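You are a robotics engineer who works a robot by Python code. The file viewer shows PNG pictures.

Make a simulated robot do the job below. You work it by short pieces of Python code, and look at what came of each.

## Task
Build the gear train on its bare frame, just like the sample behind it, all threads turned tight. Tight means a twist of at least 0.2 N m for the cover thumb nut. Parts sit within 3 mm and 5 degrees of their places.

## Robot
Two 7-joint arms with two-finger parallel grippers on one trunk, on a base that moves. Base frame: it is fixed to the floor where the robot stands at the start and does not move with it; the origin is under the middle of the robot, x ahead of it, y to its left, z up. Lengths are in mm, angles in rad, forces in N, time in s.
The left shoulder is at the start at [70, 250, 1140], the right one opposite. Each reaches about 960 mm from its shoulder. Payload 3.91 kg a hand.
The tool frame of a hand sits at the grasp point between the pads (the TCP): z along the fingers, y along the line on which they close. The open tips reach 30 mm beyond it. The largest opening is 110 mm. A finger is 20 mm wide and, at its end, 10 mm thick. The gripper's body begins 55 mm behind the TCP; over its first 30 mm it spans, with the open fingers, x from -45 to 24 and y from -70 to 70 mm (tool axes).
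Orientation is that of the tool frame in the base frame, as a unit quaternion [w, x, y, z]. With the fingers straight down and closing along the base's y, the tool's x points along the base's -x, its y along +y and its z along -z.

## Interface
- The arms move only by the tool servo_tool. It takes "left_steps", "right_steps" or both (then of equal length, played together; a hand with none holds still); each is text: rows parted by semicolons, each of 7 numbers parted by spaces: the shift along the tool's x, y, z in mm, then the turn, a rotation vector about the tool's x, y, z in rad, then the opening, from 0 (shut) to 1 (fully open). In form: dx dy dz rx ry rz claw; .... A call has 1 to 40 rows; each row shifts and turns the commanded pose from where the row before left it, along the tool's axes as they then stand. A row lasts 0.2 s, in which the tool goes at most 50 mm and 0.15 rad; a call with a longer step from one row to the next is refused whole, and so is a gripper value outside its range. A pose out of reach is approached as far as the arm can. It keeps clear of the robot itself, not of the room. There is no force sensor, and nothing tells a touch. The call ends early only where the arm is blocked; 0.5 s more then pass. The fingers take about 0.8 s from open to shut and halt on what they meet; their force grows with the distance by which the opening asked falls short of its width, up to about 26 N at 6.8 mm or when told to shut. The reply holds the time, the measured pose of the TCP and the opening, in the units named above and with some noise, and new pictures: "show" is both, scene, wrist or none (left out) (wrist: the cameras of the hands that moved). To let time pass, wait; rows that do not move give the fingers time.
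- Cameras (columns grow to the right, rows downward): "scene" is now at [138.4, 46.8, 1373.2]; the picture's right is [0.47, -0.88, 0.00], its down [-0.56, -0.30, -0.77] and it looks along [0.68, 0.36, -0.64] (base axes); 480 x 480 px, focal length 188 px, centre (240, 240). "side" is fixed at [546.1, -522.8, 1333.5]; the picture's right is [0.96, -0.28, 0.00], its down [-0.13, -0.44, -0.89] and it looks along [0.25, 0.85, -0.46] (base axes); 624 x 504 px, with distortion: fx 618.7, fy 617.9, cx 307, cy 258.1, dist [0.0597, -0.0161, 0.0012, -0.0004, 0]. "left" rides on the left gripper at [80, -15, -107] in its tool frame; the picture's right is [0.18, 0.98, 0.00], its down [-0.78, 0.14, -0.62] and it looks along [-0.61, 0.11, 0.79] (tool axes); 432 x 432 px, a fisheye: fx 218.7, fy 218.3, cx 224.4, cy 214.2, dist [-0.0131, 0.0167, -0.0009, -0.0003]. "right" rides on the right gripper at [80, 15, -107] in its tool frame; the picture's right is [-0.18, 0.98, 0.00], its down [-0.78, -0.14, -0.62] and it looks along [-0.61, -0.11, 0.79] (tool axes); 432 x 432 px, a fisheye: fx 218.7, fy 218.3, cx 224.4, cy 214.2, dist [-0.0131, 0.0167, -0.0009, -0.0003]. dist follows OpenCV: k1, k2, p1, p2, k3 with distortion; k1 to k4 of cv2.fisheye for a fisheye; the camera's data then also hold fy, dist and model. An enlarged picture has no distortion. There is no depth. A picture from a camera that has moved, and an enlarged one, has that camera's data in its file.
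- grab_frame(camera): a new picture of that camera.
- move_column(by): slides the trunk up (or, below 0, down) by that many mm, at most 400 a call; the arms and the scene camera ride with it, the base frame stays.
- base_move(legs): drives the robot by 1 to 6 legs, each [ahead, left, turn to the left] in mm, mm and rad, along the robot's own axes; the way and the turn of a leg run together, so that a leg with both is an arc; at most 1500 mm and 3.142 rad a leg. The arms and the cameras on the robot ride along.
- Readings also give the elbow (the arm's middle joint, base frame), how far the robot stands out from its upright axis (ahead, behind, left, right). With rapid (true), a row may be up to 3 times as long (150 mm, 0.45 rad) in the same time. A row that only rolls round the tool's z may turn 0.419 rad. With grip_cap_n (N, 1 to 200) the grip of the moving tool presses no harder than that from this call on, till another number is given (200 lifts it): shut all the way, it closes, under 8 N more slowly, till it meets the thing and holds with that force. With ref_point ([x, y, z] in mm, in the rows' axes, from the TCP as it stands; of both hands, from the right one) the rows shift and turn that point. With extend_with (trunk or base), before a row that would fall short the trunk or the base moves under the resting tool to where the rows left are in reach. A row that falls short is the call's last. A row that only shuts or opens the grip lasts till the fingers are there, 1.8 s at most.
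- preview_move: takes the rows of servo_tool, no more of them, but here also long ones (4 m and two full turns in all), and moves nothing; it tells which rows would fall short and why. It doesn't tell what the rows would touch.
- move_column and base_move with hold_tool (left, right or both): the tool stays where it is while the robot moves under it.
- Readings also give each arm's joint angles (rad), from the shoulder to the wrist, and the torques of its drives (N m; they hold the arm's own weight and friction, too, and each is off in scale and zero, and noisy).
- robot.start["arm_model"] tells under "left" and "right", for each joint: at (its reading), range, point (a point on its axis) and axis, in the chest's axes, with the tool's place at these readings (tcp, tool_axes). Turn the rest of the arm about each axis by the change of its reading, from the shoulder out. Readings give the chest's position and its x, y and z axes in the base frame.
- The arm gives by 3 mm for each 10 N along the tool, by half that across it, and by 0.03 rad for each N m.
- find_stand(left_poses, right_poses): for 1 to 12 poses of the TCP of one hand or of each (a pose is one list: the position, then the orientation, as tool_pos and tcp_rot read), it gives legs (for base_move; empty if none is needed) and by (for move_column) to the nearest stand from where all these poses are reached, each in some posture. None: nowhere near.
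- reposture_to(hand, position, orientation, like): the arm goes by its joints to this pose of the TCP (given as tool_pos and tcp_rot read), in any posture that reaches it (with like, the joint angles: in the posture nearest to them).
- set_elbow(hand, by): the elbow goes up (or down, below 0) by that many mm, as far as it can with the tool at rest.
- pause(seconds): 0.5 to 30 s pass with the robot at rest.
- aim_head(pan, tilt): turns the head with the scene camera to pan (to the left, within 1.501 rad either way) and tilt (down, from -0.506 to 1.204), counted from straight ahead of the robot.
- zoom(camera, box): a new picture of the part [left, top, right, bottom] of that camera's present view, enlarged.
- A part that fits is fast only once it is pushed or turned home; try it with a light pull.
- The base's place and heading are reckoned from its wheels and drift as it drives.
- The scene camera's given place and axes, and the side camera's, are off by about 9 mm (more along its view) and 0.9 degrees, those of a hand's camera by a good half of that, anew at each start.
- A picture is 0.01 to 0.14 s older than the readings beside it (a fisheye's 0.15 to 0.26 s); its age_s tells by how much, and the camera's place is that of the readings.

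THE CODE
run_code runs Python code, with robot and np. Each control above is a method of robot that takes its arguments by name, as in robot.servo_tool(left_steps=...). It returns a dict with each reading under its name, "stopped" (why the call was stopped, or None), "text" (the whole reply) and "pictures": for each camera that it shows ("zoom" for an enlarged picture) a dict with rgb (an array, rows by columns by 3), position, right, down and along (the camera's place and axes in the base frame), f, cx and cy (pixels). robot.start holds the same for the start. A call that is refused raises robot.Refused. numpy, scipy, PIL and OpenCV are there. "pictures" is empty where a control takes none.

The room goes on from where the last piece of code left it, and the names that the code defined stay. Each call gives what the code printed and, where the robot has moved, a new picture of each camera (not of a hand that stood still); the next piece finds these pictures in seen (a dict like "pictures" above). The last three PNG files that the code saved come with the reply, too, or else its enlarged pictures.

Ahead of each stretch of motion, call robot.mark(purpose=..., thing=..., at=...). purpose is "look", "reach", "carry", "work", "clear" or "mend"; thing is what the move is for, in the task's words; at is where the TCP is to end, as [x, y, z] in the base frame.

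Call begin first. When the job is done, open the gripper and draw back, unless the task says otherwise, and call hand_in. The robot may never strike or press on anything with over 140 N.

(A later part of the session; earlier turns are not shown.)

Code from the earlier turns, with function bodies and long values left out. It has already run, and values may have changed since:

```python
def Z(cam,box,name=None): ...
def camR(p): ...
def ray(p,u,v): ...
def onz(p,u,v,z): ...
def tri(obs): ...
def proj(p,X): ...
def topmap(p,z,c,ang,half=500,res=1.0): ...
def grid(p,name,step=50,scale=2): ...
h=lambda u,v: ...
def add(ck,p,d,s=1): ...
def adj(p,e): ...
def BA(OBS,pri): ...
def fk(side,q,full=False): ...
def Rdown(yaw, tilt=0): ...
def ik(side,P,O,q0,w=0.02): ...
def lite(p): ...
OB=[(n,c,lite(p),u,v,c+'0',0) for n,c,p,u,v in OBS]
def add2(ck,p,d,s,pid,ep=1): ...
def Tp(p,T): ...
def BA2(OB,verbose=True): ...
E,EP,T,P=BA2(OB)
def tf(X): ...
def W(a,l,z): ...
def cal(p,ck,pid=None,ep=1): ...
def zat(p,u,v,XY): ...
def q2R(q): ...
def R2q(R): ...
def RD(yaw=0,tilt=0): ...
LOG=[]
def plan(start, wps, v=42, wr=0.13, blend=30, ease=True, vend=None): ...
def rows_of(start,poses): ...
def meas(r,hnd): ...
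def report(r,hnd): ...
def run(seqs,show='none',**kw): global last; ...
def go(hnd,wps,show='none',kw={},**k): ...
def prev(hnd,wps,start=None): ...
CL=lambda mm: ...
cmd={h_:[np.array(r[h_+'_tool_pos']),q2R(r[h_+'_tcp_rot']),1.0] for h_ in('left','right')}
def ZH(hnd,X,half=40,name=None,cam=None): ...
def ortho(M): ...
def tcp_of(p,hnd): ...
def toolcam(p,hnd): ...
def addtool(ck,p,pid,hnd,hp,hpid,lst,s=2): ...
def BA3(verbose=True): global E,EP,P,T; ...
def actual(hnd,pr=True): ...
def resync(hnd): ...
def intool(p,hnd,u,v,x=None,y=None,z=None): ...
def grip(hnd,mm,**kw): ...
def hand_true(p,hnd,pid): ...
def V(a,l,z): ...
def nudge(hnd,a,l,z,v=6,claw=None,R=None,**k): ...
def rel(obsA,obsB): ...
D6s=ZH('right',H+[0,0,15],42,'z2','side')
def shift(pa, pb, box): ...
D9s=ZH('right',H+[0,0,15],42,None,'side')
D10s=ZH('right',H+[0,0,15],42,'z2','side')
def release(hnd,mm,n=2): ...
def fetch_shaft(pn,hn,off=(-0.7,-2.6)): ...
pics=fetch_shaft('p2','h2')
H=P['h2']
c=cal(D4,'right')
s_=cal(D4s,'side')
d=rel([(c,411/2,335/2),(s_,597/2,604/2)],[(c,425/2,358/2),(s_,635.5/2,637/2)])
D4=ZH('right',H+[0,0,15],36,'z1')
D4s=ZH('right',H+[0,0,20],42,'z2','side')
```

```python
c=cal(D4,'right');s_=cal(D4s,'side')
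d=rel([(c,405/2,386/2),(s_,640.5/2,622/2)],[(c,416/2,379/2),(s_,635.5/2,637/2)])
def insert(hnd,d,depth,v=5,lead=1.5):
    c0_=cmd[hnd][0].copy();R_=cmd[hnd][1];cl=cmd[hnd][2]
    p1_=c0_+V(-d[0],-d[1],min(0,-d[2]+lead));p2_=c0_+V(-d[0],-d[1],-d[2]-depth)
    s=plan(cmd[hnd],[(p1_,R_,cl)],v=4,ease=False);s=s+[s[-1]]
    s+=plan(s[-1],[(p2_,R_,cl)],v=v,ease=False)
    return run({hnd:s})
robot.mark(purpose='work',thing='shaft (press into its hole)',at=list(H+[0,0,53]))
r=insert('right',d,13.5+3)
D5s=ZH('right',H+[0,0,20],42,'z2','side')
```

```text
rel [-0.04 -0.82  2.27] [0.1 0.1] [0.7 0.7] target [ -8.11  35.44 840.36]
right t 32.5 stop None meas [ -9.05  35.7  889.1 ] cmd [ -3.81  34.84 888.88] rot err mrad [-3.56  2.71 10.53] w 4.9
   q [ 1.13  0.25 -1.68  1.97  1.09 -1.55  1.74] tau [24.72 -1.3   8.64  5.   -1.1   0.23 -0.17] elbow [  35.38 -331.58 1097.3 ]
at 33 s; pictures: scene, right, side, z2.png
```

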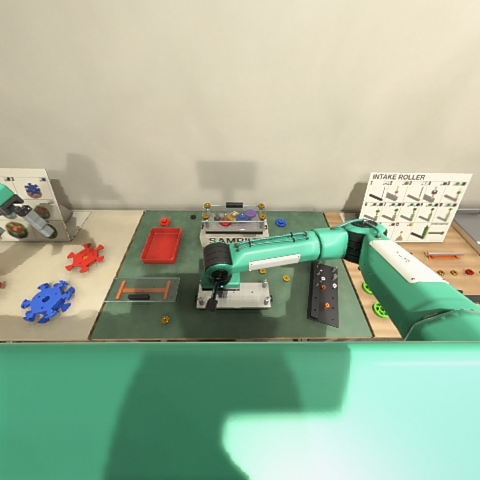

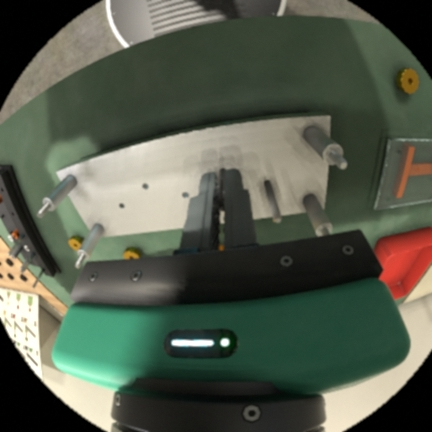

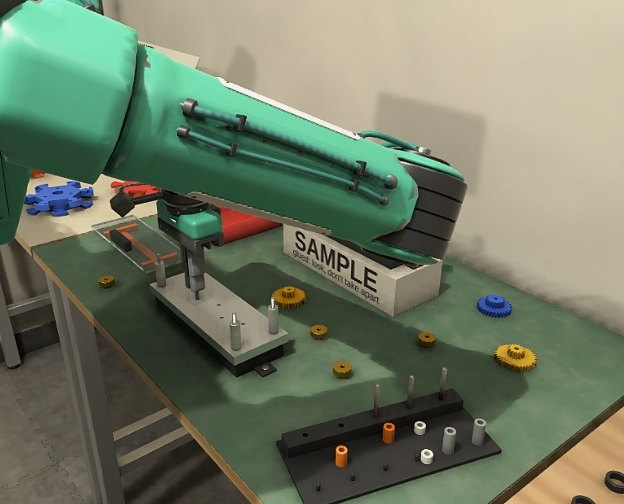

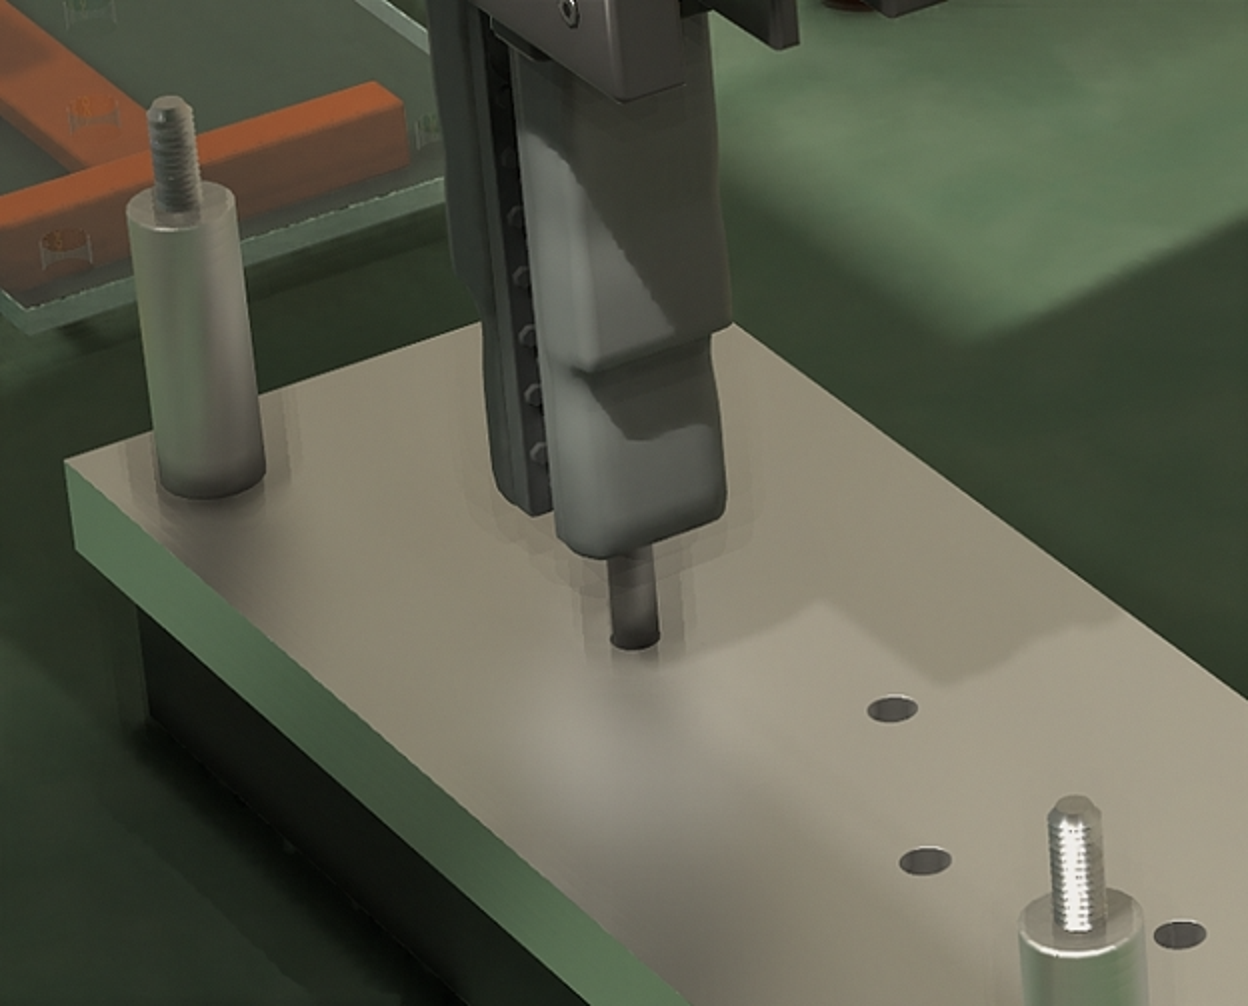

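```python
def fetch_shaft(pn,hn,off,dz=71):
    G=P[pn]+V(1.3,-0.7,6.5);c=cmd['right'];H=P[hn]
    robot.mark(purpose='clear',thing='shaft',at=list(c[0]+[0,0,50]))
    grip('right',20)
    robot.mark(purpose='reach',thing='shaft',at=list(G))
    up=c[0].copy();up[2]=952
    go('right',[(up,RD(),CL(20)),(np.r_[G[:2],952],RD(),CL(22)),(G,RD(),CL(22))],blend=28)
    pics=[ZH('right',G-[0,0,15],60)]
    grip('right',0)
    Tg=H+V(off[0],off[1],dz)
    robot.mark(purpose='carry',thing='shaft',at=list(H+[0,0,53]))
    go('right',[(np.r_[G[:2],985],RD(),0),(np.r_[Tg[:2],985],RD(),0),(Tg,RD(),0)],blend=36)
    return pics
pics=fetch_shaft('p3','h3',(4.2,-1.5))
H=P['h3']
grid(pics[0],'z0')
D4=ZH('right',H+[0,0,15],36,'z1')
D4s=ZH('right',H+[0,0,20],42,'z2','side')
```

```text
right t 33.3 stop None meas [ -8.58  37.98 887.4 ] cmd [ -3.81  34.84 888.88] rot err mrad [-5.52  3.09 10.53] w 20.0
   q [ 1.12  0.24 -1.68  1.96  1.09 -1.55  1.73] tau [26.84 -1.95  9.63  5.64 -0.44 -0.09  0.03] elbow [  35.9  -331.36 1099.2 ]
right t 36.5 stop None meas [  34.58 -307.18  874.3 ] cmd [  37.09 -310.82  873.99] rot err mrad [-0.75 -3.93  8.18] w 21.2
   q [ 1.1   1.13 -1.65  2.13  1.11 -1.26  1.06] tau [19.16  5.5   7.86  4.88 -0.31  0.02 -0.02] elbow [-153.98 -607.52 1183.7 ]
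right t 37.0 stop None meas [  34.54 -306.74  874.6 ] cmd [  37.09 -310.82  873.99] rot err mrad [-0.75 -3.93  8.18] w 4.8
   q [ 1.1   1.13 -1.65  2.13  1.11 -1.26  1.07] tau [19.25  5.84  8.25  4.72 -0.31 -0.12 -0.1 ] elbow [-153.98 -607.52 1183.7 ]
right t 40.6 stop None meas [  6.75   0.   908.1 ] cmd [ 12.53  -0.78 910.38] rot err mrad [-0.75 -3.93  8.18] w 4.8
   q [ 1.18  0.34 -1.67  2.03  1.13 -1.54  1.7 ] tau [26.69 -0.57  8.95  4.91 -0.32  0.07 -0.07] elbow [  35.83 -369.93 1118.5 ]
at 41 s; pictures: scene, right, side, z0.png, z1.png, z2.png
```

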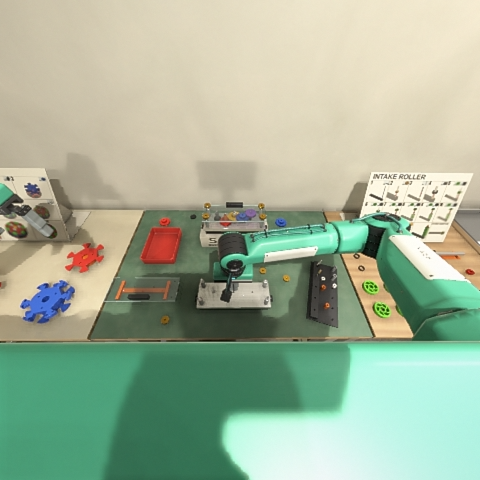

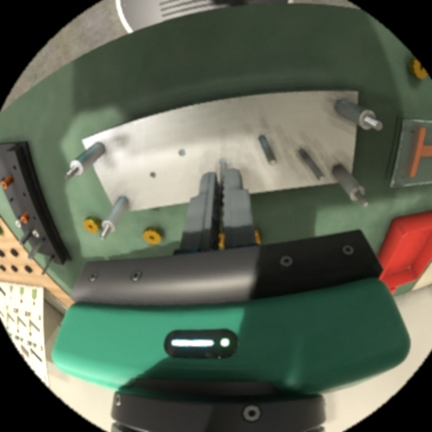

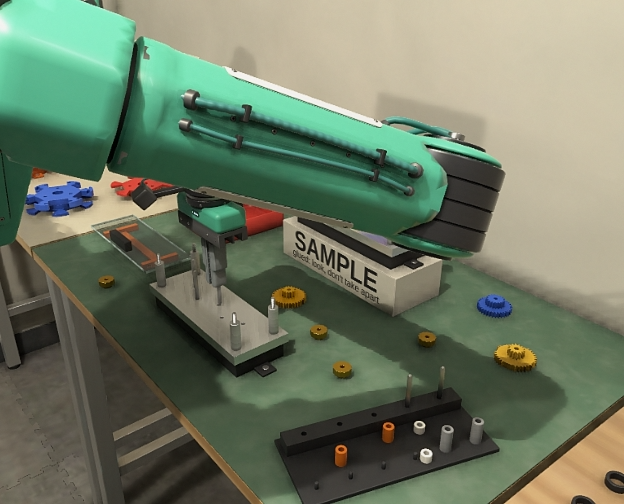

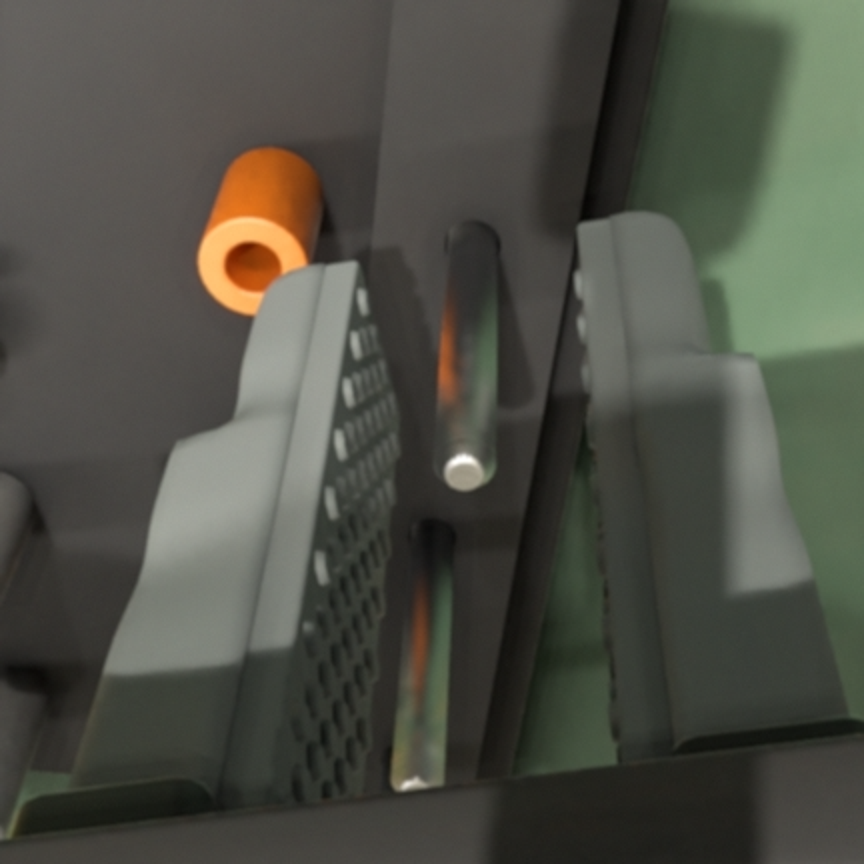

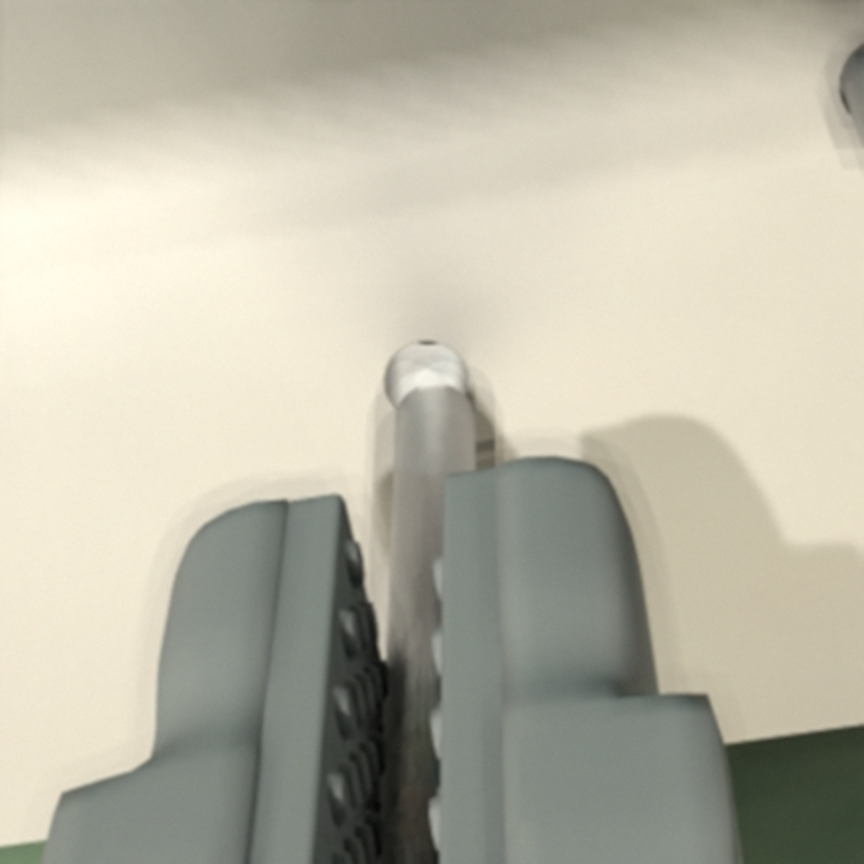

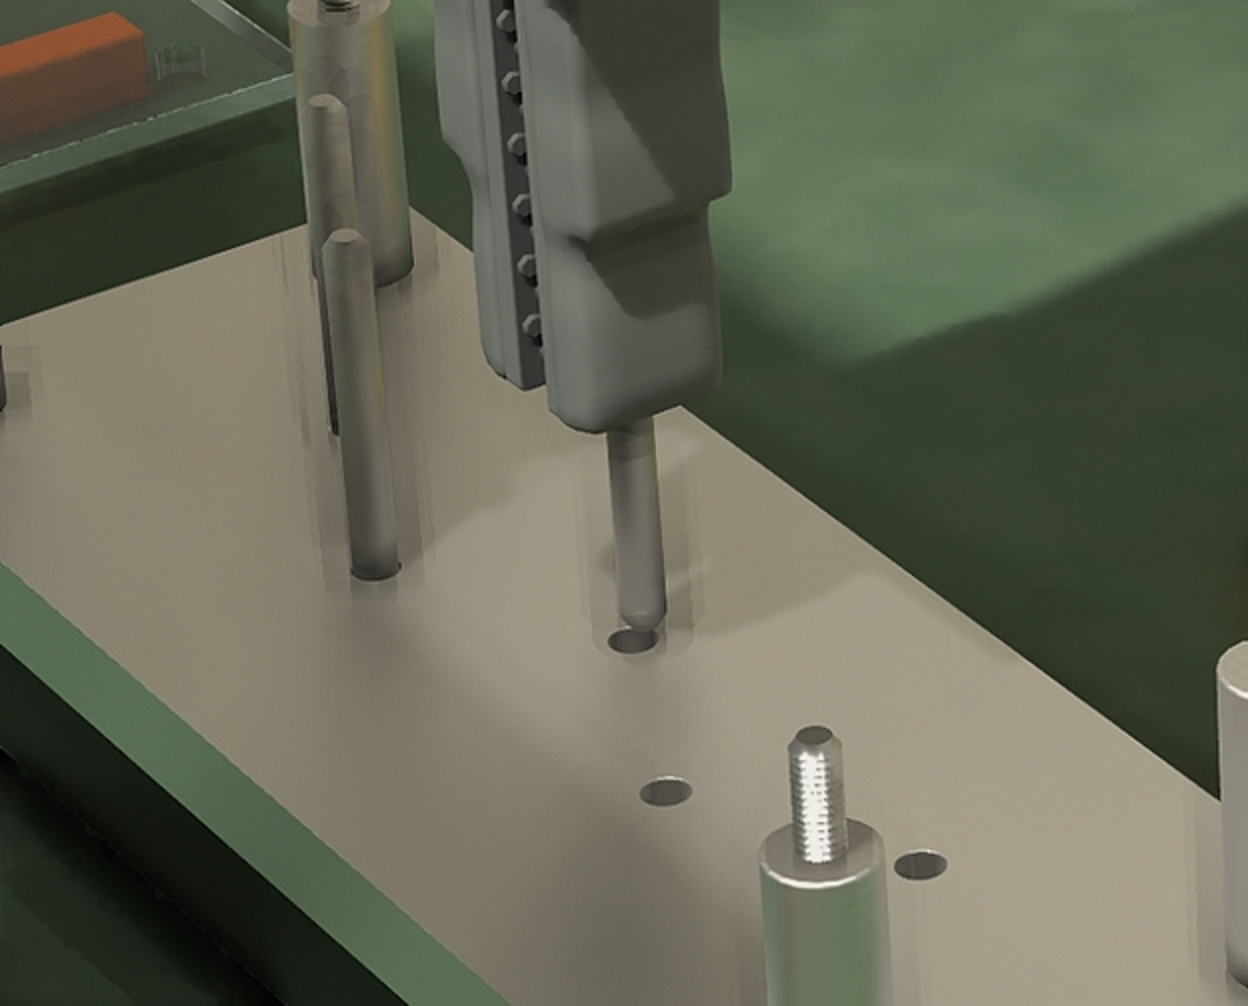

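```python
c=cal(D4,'right');s_=cal(D4s,'side')
d=rel([(c,436/2,408/2),(s_,644/2,624/2)],[(c,427/2,379/2),(s_,632.5/2,640/2)])
print('shaft2 top',zat(s_,344/2,235/2,P['h2']),'shaft1 top',zat(s_,324/2,101/2,P['h1']))
robot.mark(purpose='work',thing='shaft (press into its hole)',at=list(H+[0,0,53]))
r=insert('right',d,13.5+3)
D5s=ZH('right',H+[0,0,20],42,'z1','side')
K1=Z('side',[385,360,509,460]);grid(K1,'z2')
K2=ZH('right',W(70,-340,840),22,'z3','scene')
```

```text
rel [1.91 0.35 1.4 ] [0.5 0.5] [0.6 0.6] target [  8.58   0.19 839.94]
shaft2 top (np.float64(888.08), np.float64(0.02)) shaft1 top (np.float64(887.92), np.float64(0.21))
right t 42.0 stop None meas [  5.65   0.22 892.8 ] cmd [ 10.62  -1.13 892.48] rot err mrad [-2.34 -1.59  8.18] w 4.8
   q [ 1.17  0.34 -1.7   2.01  1.11 -1.51  1.7 ] tau [23.79 -2.27  7.43  4.05 -0.65  0.21 -0.11] elbow [  32.15 -369.44 1114.6 ]
at 42 s; pictures: scene, right, side, z1.png, z2.png, z3.png
```

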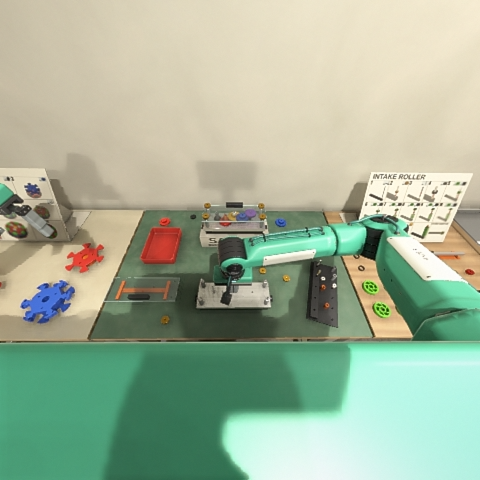

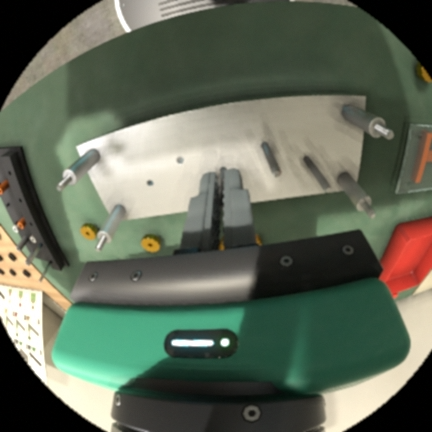

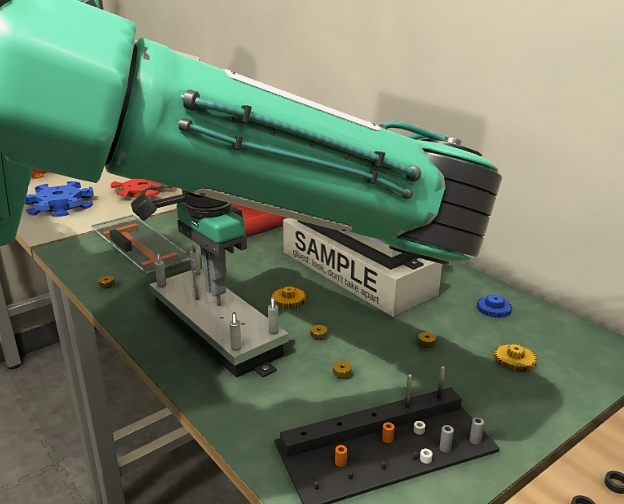

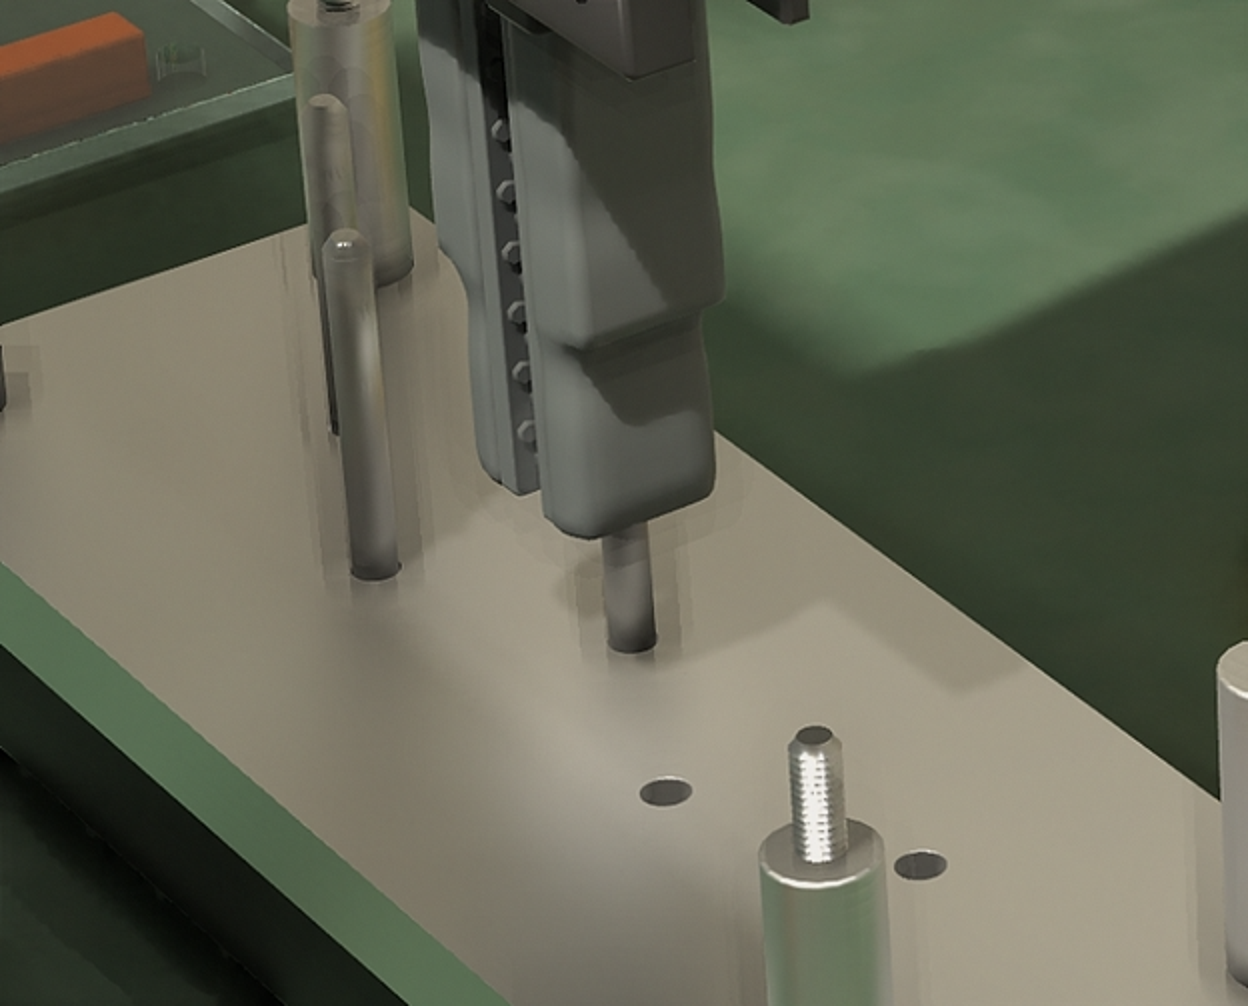

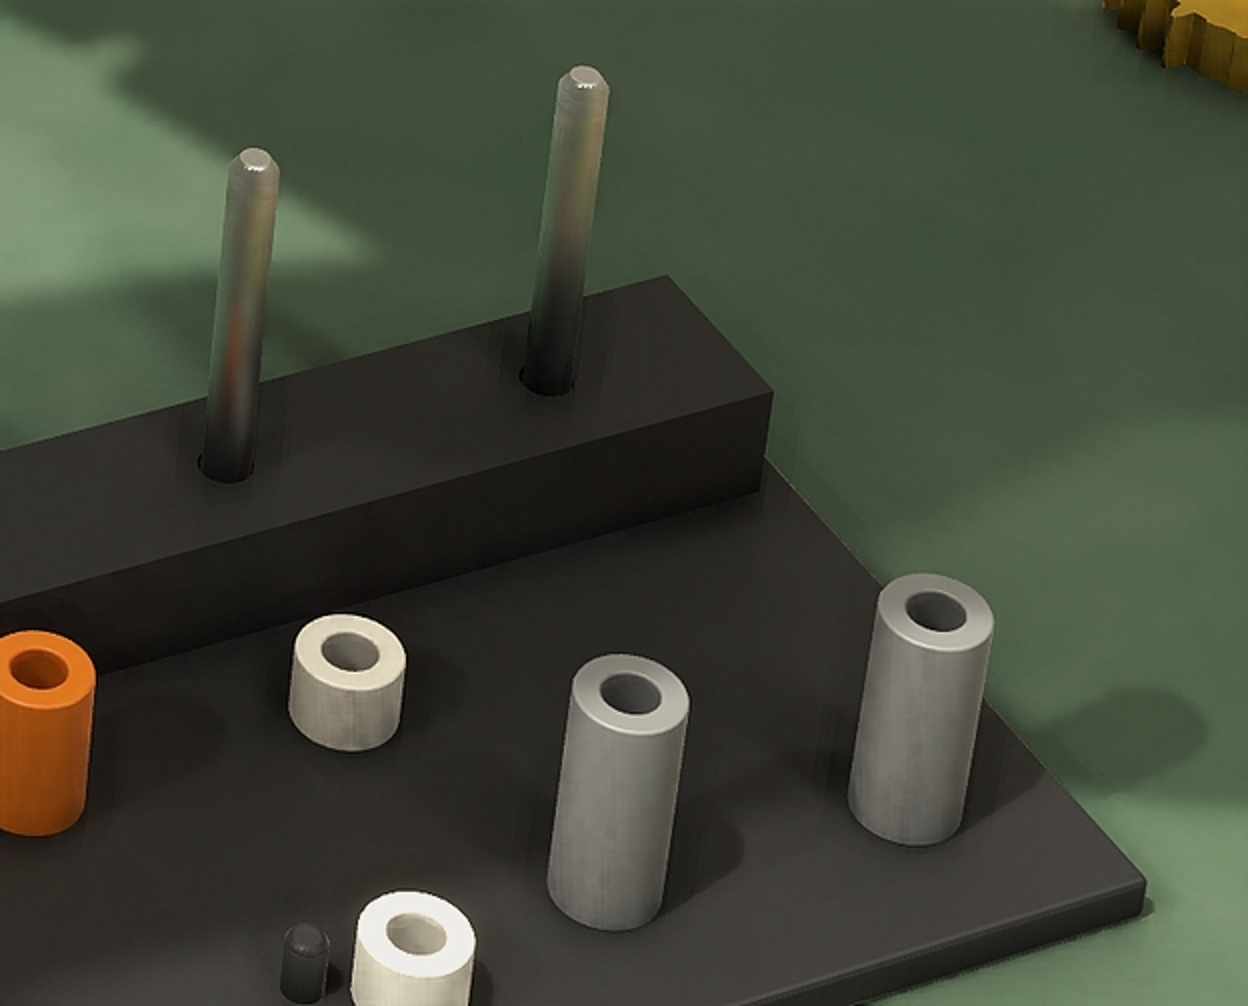

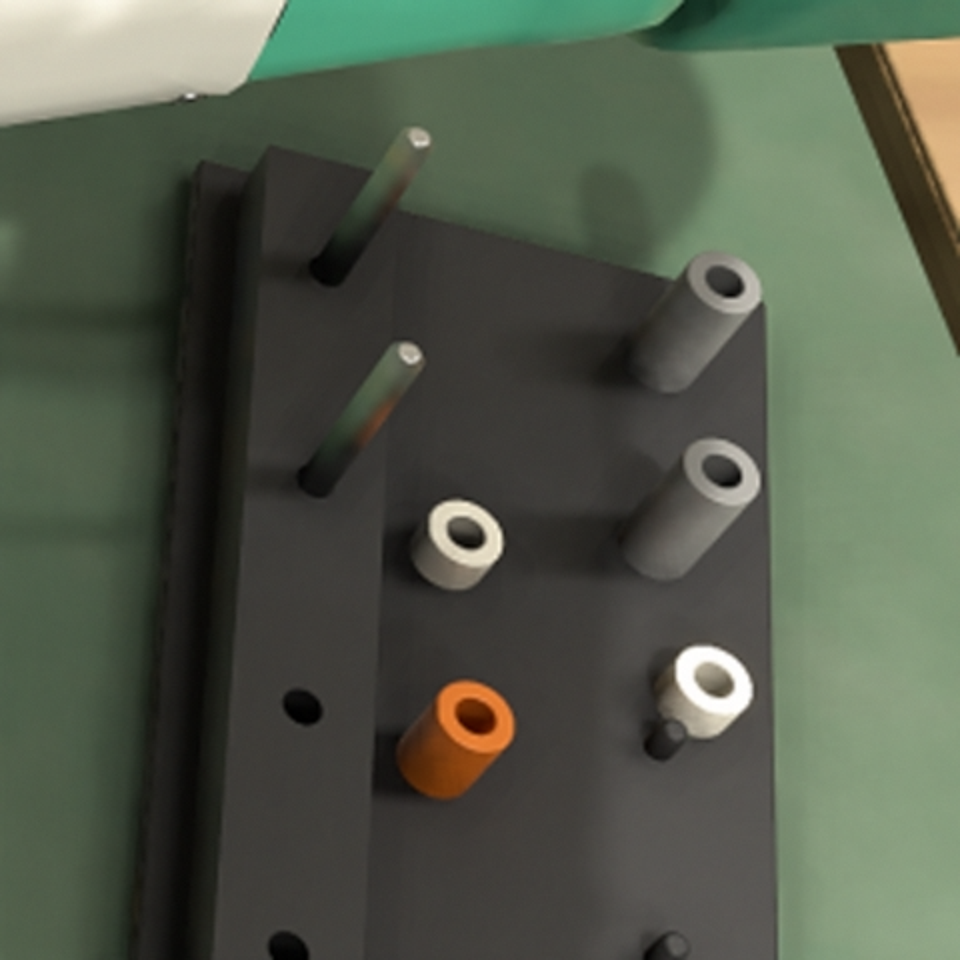

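```python
print(intool(pics[0],'right',464/2,470/2,z=6))
k=cal(K1,'side')
for n,uv in dict(p4=(254,159),p5=(585,76),w1=(350,652),w2=(416,934),g1=(631,693),g2=(936,611),o2=(38,669)).items():
    X=onz(k,uv[0]/2,uv[1]/2,P[n][2]);print(n,tf(X),tf(X)-tf(P[n]));P[n]=X
for n in('p1','p2','p3','p4','p5','w1','w2','g1','g2','o1','o2'):
    OB=[(('old_'+o[0]) if o[0]==n else o[0],)+tuple(o[1:]) for o in OB]
def slowup(hnd,dz,steps=(2,4,6,9)):
    c=cmd[hnd];s=np.cumsum(steps)*dz/np.sum(steps);return [[c[0]+[0,0,z],c[1],c[2]] for z in s]
def fetch_shaft(pn,hn,goff,off,dz=72):
    G=P[pn]+V(*goff);c=cmd['right'];H=P[hn]
    robot.mark(purpose='clear',thing='shaft',at=list(c[0]+[0,0,50]))
    grip('right',20)
    robot.mark(purpose='reach',thing='shaft',at=list(G))
    up=c[0].copy();up[2]=952
    go('right',[(up,RD(),CL(20)),(np.r_[G[:2],952],RD(),CL(22)),(G,RD(),CL(22))],blend=28)
    pics=[ZH('right',G-[0,0,15],60)]
    grip('right',0)
    Tg=H+V(off[0],off[1],dz)
    robot.mark(purpose='carry',thing='shaft',at=list(H+[0,0,53]))
    s=slowup('right',24)
    s+=plan(s[-1],[(np.r_[G[:2],985],RD(),0),(np.r_[Tg[:2],985],RD(),0),(Tg,RD(),0)],blend=36)
    run({'right':s})
    return pics
pics=fetch_shaft('p4','h4',(1.5,-2.5,6.5),(3.0,-1.8))
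H=P['h4']
grid(pics[0],'z0')
D4=ZH('right',H+[0,0,15],36,'z1')
D4s=ZH('right',H+[0,0,20],42,'z2','side')
```

```text
[-0.99 -1.96  6.  ]
p4 [  78.85 -320.38  867.53] [0.12 3.08 0.  ]
p5 [ 122.16 -333.95  867.16] [0.22 2.81 0.  ]
w1 [  71.6  -347.78  815.14] [-0.51  0.51  0.  ]
w2 [  43.26 -383.34  815.23] [-0.37  0.88  0.  ]
g1 [  73.65 -385.99  834.96] [-0.2   3.78  0.  ]
g2 [ 111.7  -398.85  834.66] [-0.3   2.81  0.  ]
o2 [  32.11 -334.48  825.53] [-0.38  0.75  0.  ]
right t 43.2 stop None meas [  6.54   0.3  891.  ] cmd [ 10.62  -1.13 892.48] rot err mrad [-4.3  -1.22  8.18] w 19.7
   q [ 1.17  0.34 -1.7   2.    1.11 -1.51  1.69] tau [25.82 -0.19  9.13  5.26 -0.39  0.06 -0.07] elbow [  33.89 -368.84 1116.4 ]
right t 47.0 stop None meas [  77.22 -322.83  871.8 ] cmd [  80.35 -322.88  874.03] rot err mrad [0.37 1.97 2.29] w 21.9
   q [ 1.15  1.09 -1.65  2.    1.19 -1.25  0.97] tau [21.59  5.03  8.75  5.12 -0.33 -0.01 -0.09] elbow [-138.41 -600.77 1188.8 ]
right t 47.8 stop None meas [  77.27 -322.96  872.3 ] cmd [  80.35 -322.88  874.03] rot err mrad [0.37 1.97 2.29] w 4.8
   q [ 1.15  1.1  -1.65  2.    1.19 -1.25  0.97] tau [21.51  6.44  8.3   3.71 -0.35 -0.11 -0.22] elbow [-138.41 -600.77 1188.8 ]
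right t 52.0 stop None meas [ -7.6  -30.89 910.2 ] cmd [ -4.13 -34.15 911.37] rot err mrad [-1.59  2.34  2.29] w 4.8
   q [ 1.19  0.42 -1.7   2.11  1.13 -1.52  1.72] tau [26.95  0.6   8.52  5.94 -0.1   0.03 -0.15] elbow [  24.86 -399.89 1130.1 ]
at 52 s; pictures: scene, right, side, z0.png, z1.png, z2.png
```

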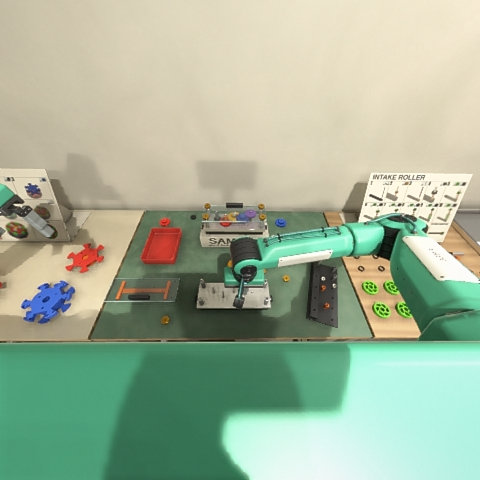

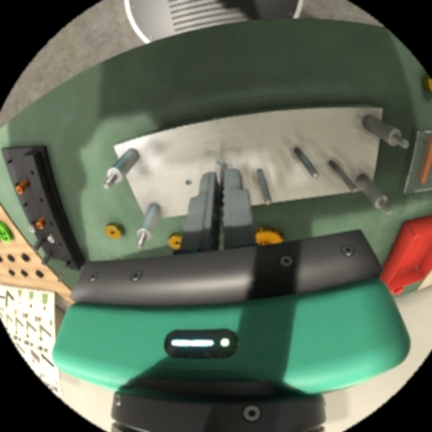

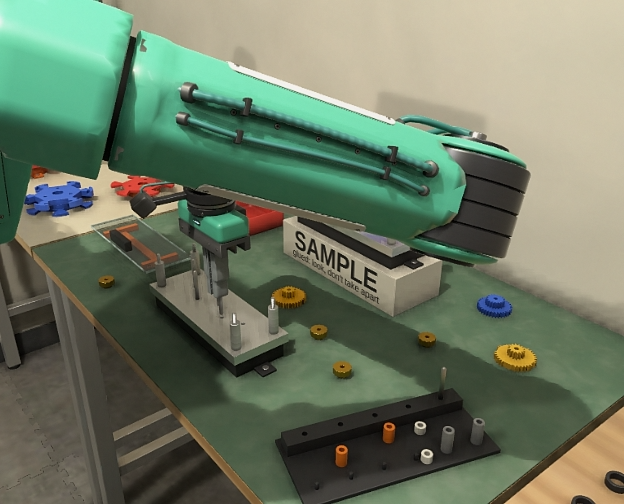

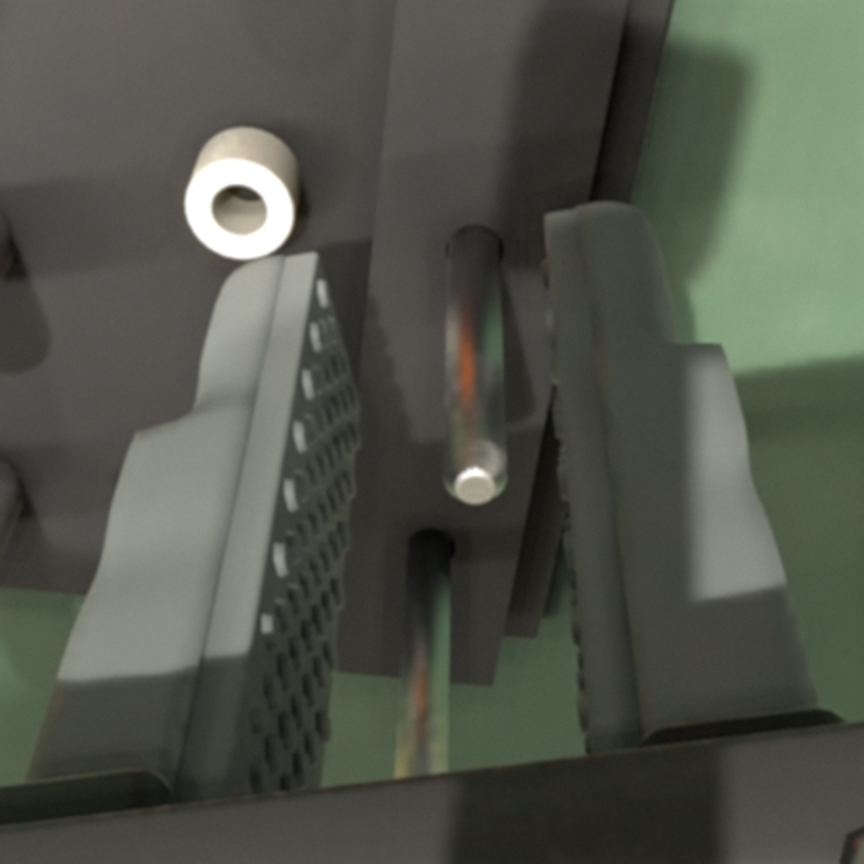

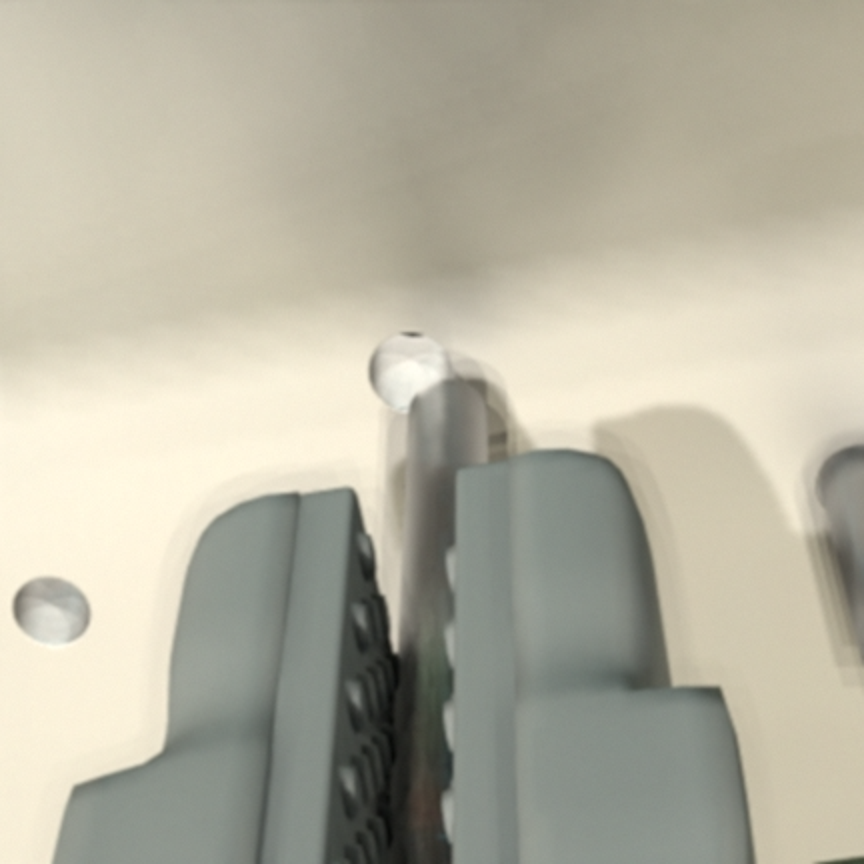

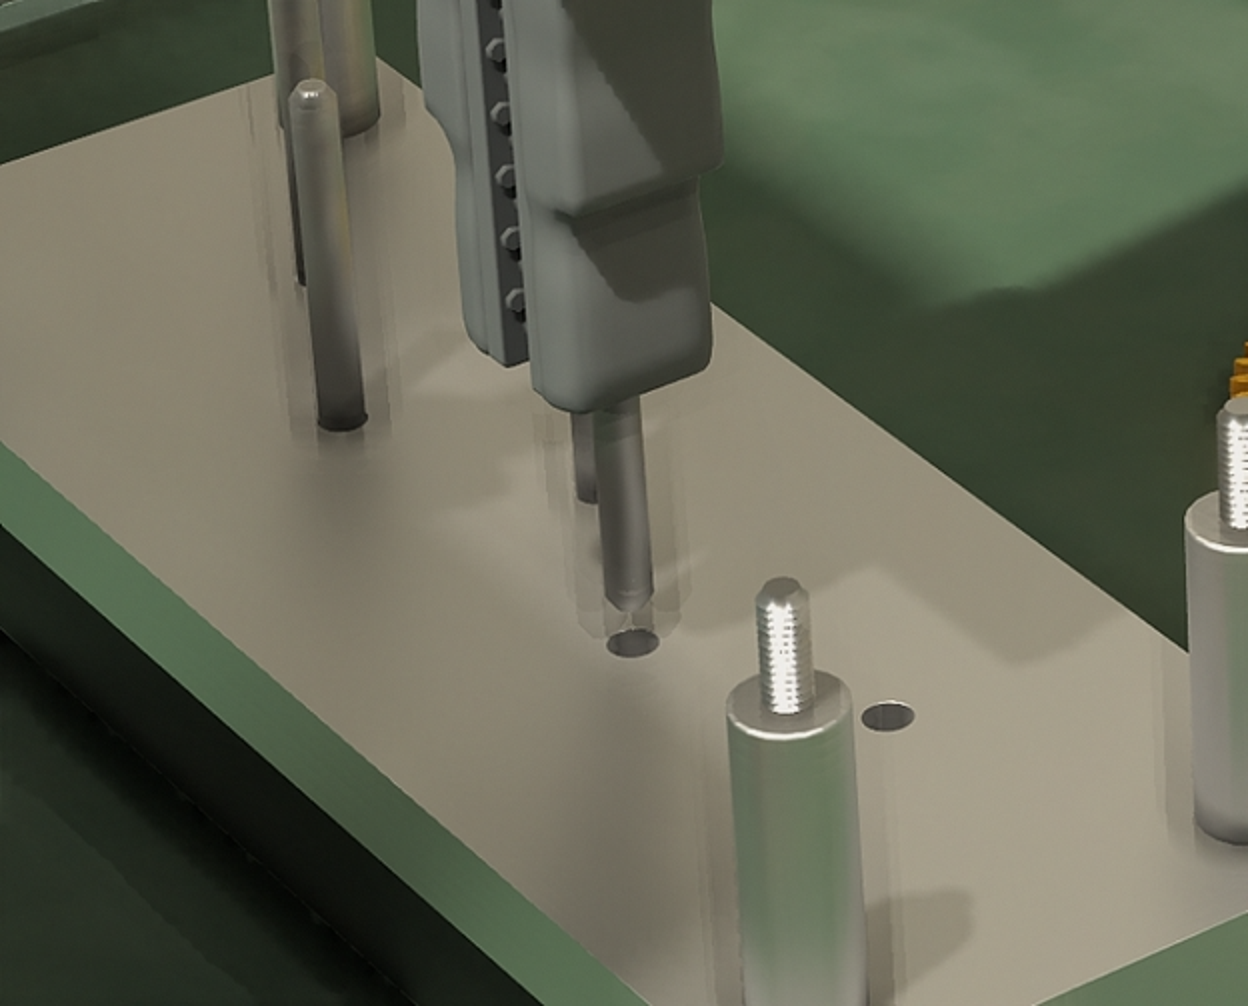

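```python
c=cal(D4,'right');s_=cal(D4s,'side')
d=rel([(c,449/2,400/2),(s_,629/2,606/2)],[(c,410/2,372/2),(s_,632.5/2,643/2)])
robot.mark(purpose='work',thing='shaft (press into its hole)',at=list(H+[0,0,53]))
r=insert('right',d,13.5+3)
D5s=ZH('right',H+[0,0,20],42,'z1','side')
K1=Z('side',[385,360,509,460]);grid(K1,'z2')
```

```text
rel [1.38 2.8  3.32] [0.3 0.3] [0.4 0.4] target [ -7.86 -34.16 840.8 ]
right t 53.7 stop None meas [ -8.42 -34.33 891.4 ] cmd [ -5.51 -36.94 891.55] rot err mrad [0.   0.   2.29] w 4.8
   q [ 1.18  0.43 -1.73  2.1   1.09 -1.49  1.71] tau [23.61 -0.1   6.97  4.79 -0.4  -0.02 -0.11] elbow [  21.17 -404.35 1125.  ]
at 54 s; pictures: scene, right, side, z1.png, z2.png
```

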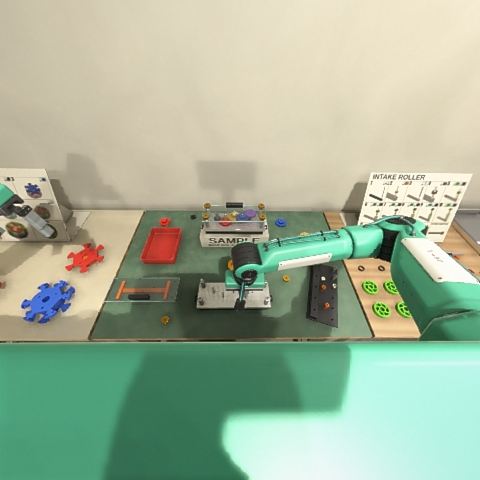

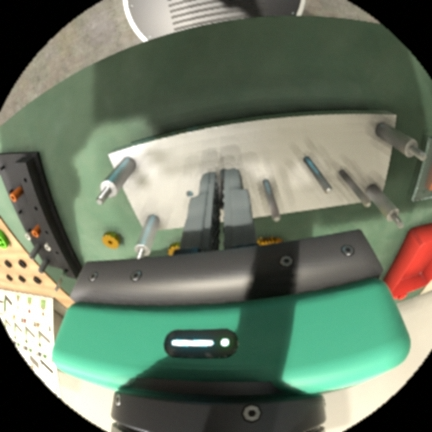

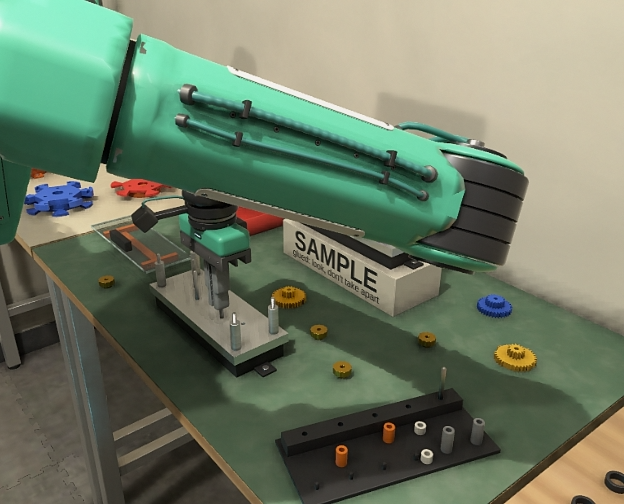

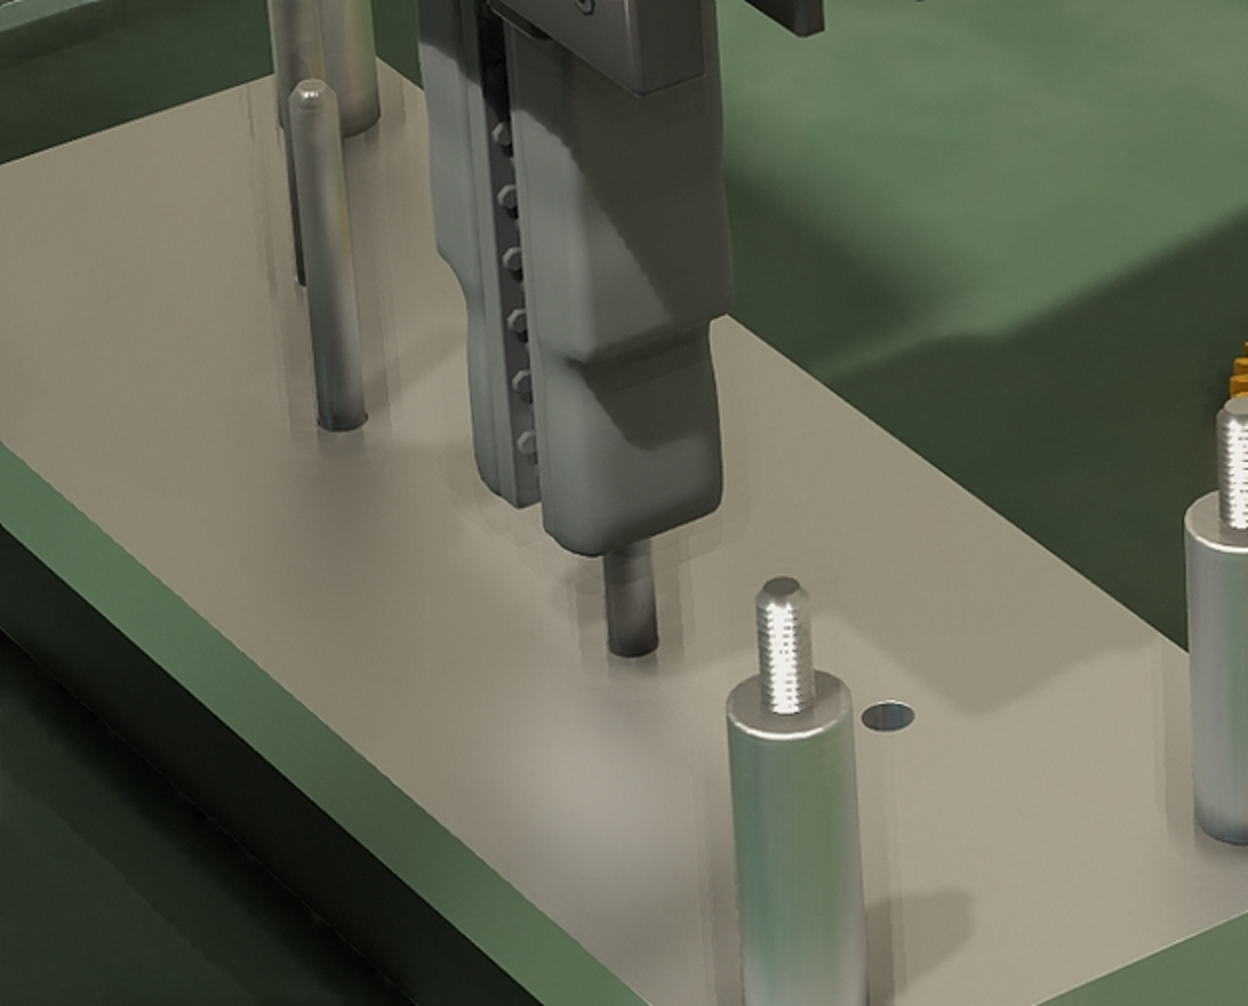

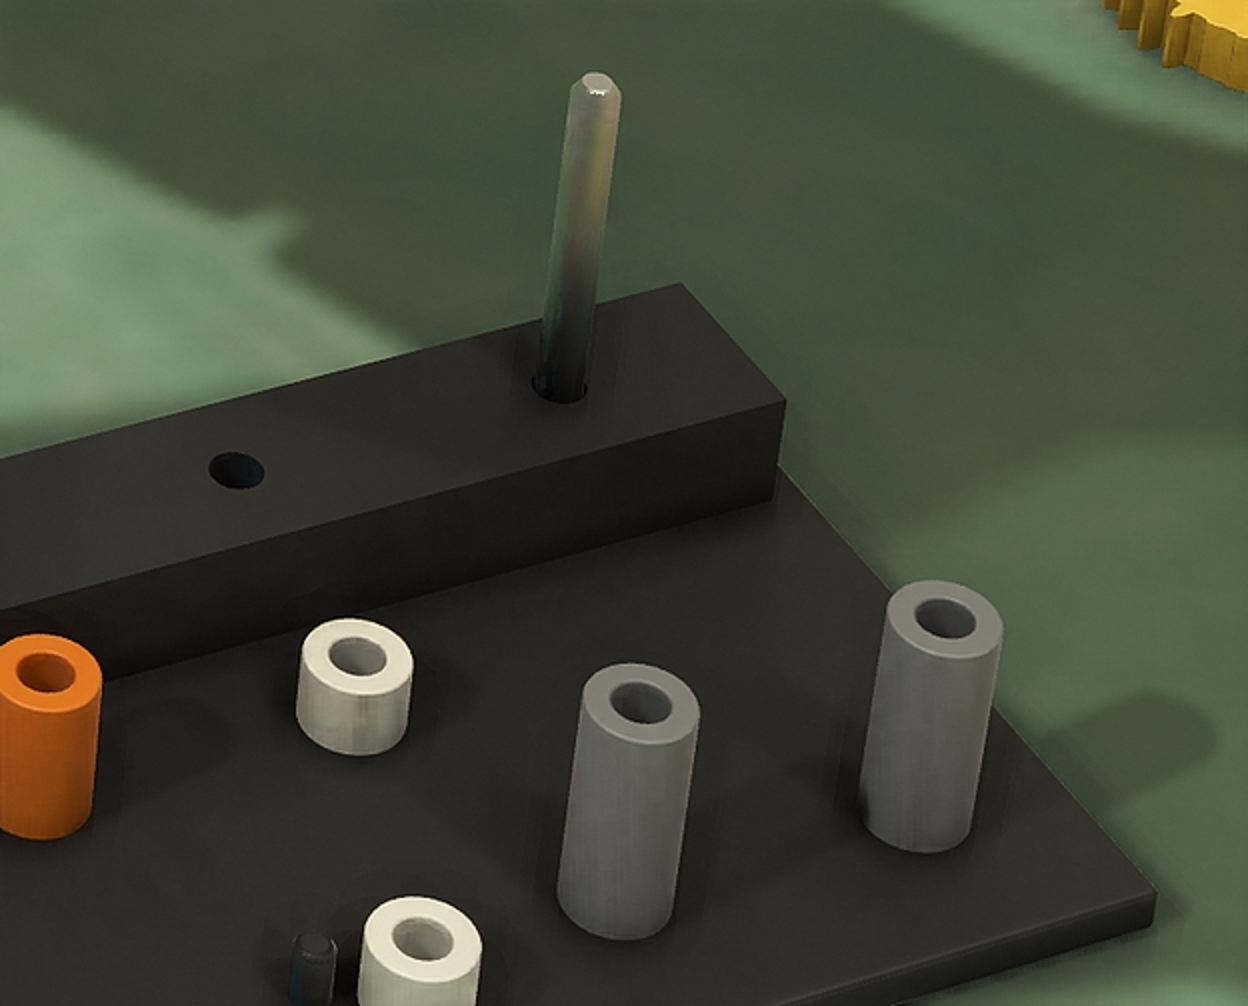

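```python
k=cal(K1,'side')
for n,uv in dict(p5=(597,82),w1=(358,656),w2=(423,938),g1=(641,703),g2=(945,619),o2=(45,672)).items():
    X=onz(k,uv[0]/2,uv[1]/2,P[n][2]);print(n,tf(X),tf(X)-tf(P[n]));P[n]=X
pics=fetch_shaft('p5','h5',(1.5,-1.3,6.5),(2.0,-3.3))
H=P['h5']
grid(pics[0],'z0')
D4=ZH('right',H+[0,0,15],36,'z1')
D4s=ZH('right',H+[0,0,20],42,'z2','side')
```

```text
p5 [ 122.37 -335.63  867.16] [ 0.21 -1.68  0.  ]
w1 [  71.83 -348.83  815.14] [ 0.23 -1.05  0.  ]
w2 [  43.41 -384.23  815.23] [ 0.15 -0.9   0.  ]
g1 [  73.27 -387.75  834.96] [-0.38 -1.76  0.  ]
g2 [ 111.42 -400.33  834.66] [-0.28 -1.48  0.  ]
o2 [  32.39 -335.34  825.53] [ 0.28 -0.86  0.  ]
right t 54.2 stop None meas [ -9.69 -33.72 890.1 ] cmd [ -5.51 -36.94 891.55] rot err mrad [-1.59  2.34  2.29] w 19.8
   q [ 1.17  0.43 -1.73  2.1   1.09 -1.49  1.71] tau [25.1  -0.91  8.36  5.41 -0.27  0.02  0.  ] elbow [  20.91 -400.37 1124.7 ]
right t 57.4 stop None meas [ 121.4  -336.19  874.6 ] cmd [ 123.87 -336.93  873.66] rot err mrad [-3.93  0.75  2.29] w 22.0
   q [ 1.21  1.05 -1.66  1.87  1.26 -1.24  0.87] tau [23.99  4.68  9.82  4.54 -0.34  0.03 -0.12] elbow [-119.8  -590.38 1191.2 ]
right t 58.0 stop None meas [ 121.34 -336.6   874.8 ] cmd [ 123.87 -336.93  873.66] rot err mrad [-3.93  0.75  2.29] w 4.6
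   q [ 1.21  1.05 -1.66  1.87  1.26 -1.24  0.87] tau [23.74  4.98  9.1   3.83 -0.32 -0.09 -0.01] elbow [-119.8  -590.38 1191.2 ]
right t 62.2 stop None meas [  9.7  -66.86 908.5 ] cmd [ 10.38 -68.64 911.21] rot err mrad [-1.97  0.37  2.29] w 4.6
   q [ 1.21  0.52 -1.7   2.13  1.14 -1.48  1.64] tau [26.8   0.87  9.43  4.16 -0.12  0.07 -0.13] elbow [  11.3  -435.61 1143.2 ]
at 62 s; pictures: scene, right, side, z0.png, z1.png, z2.png
```

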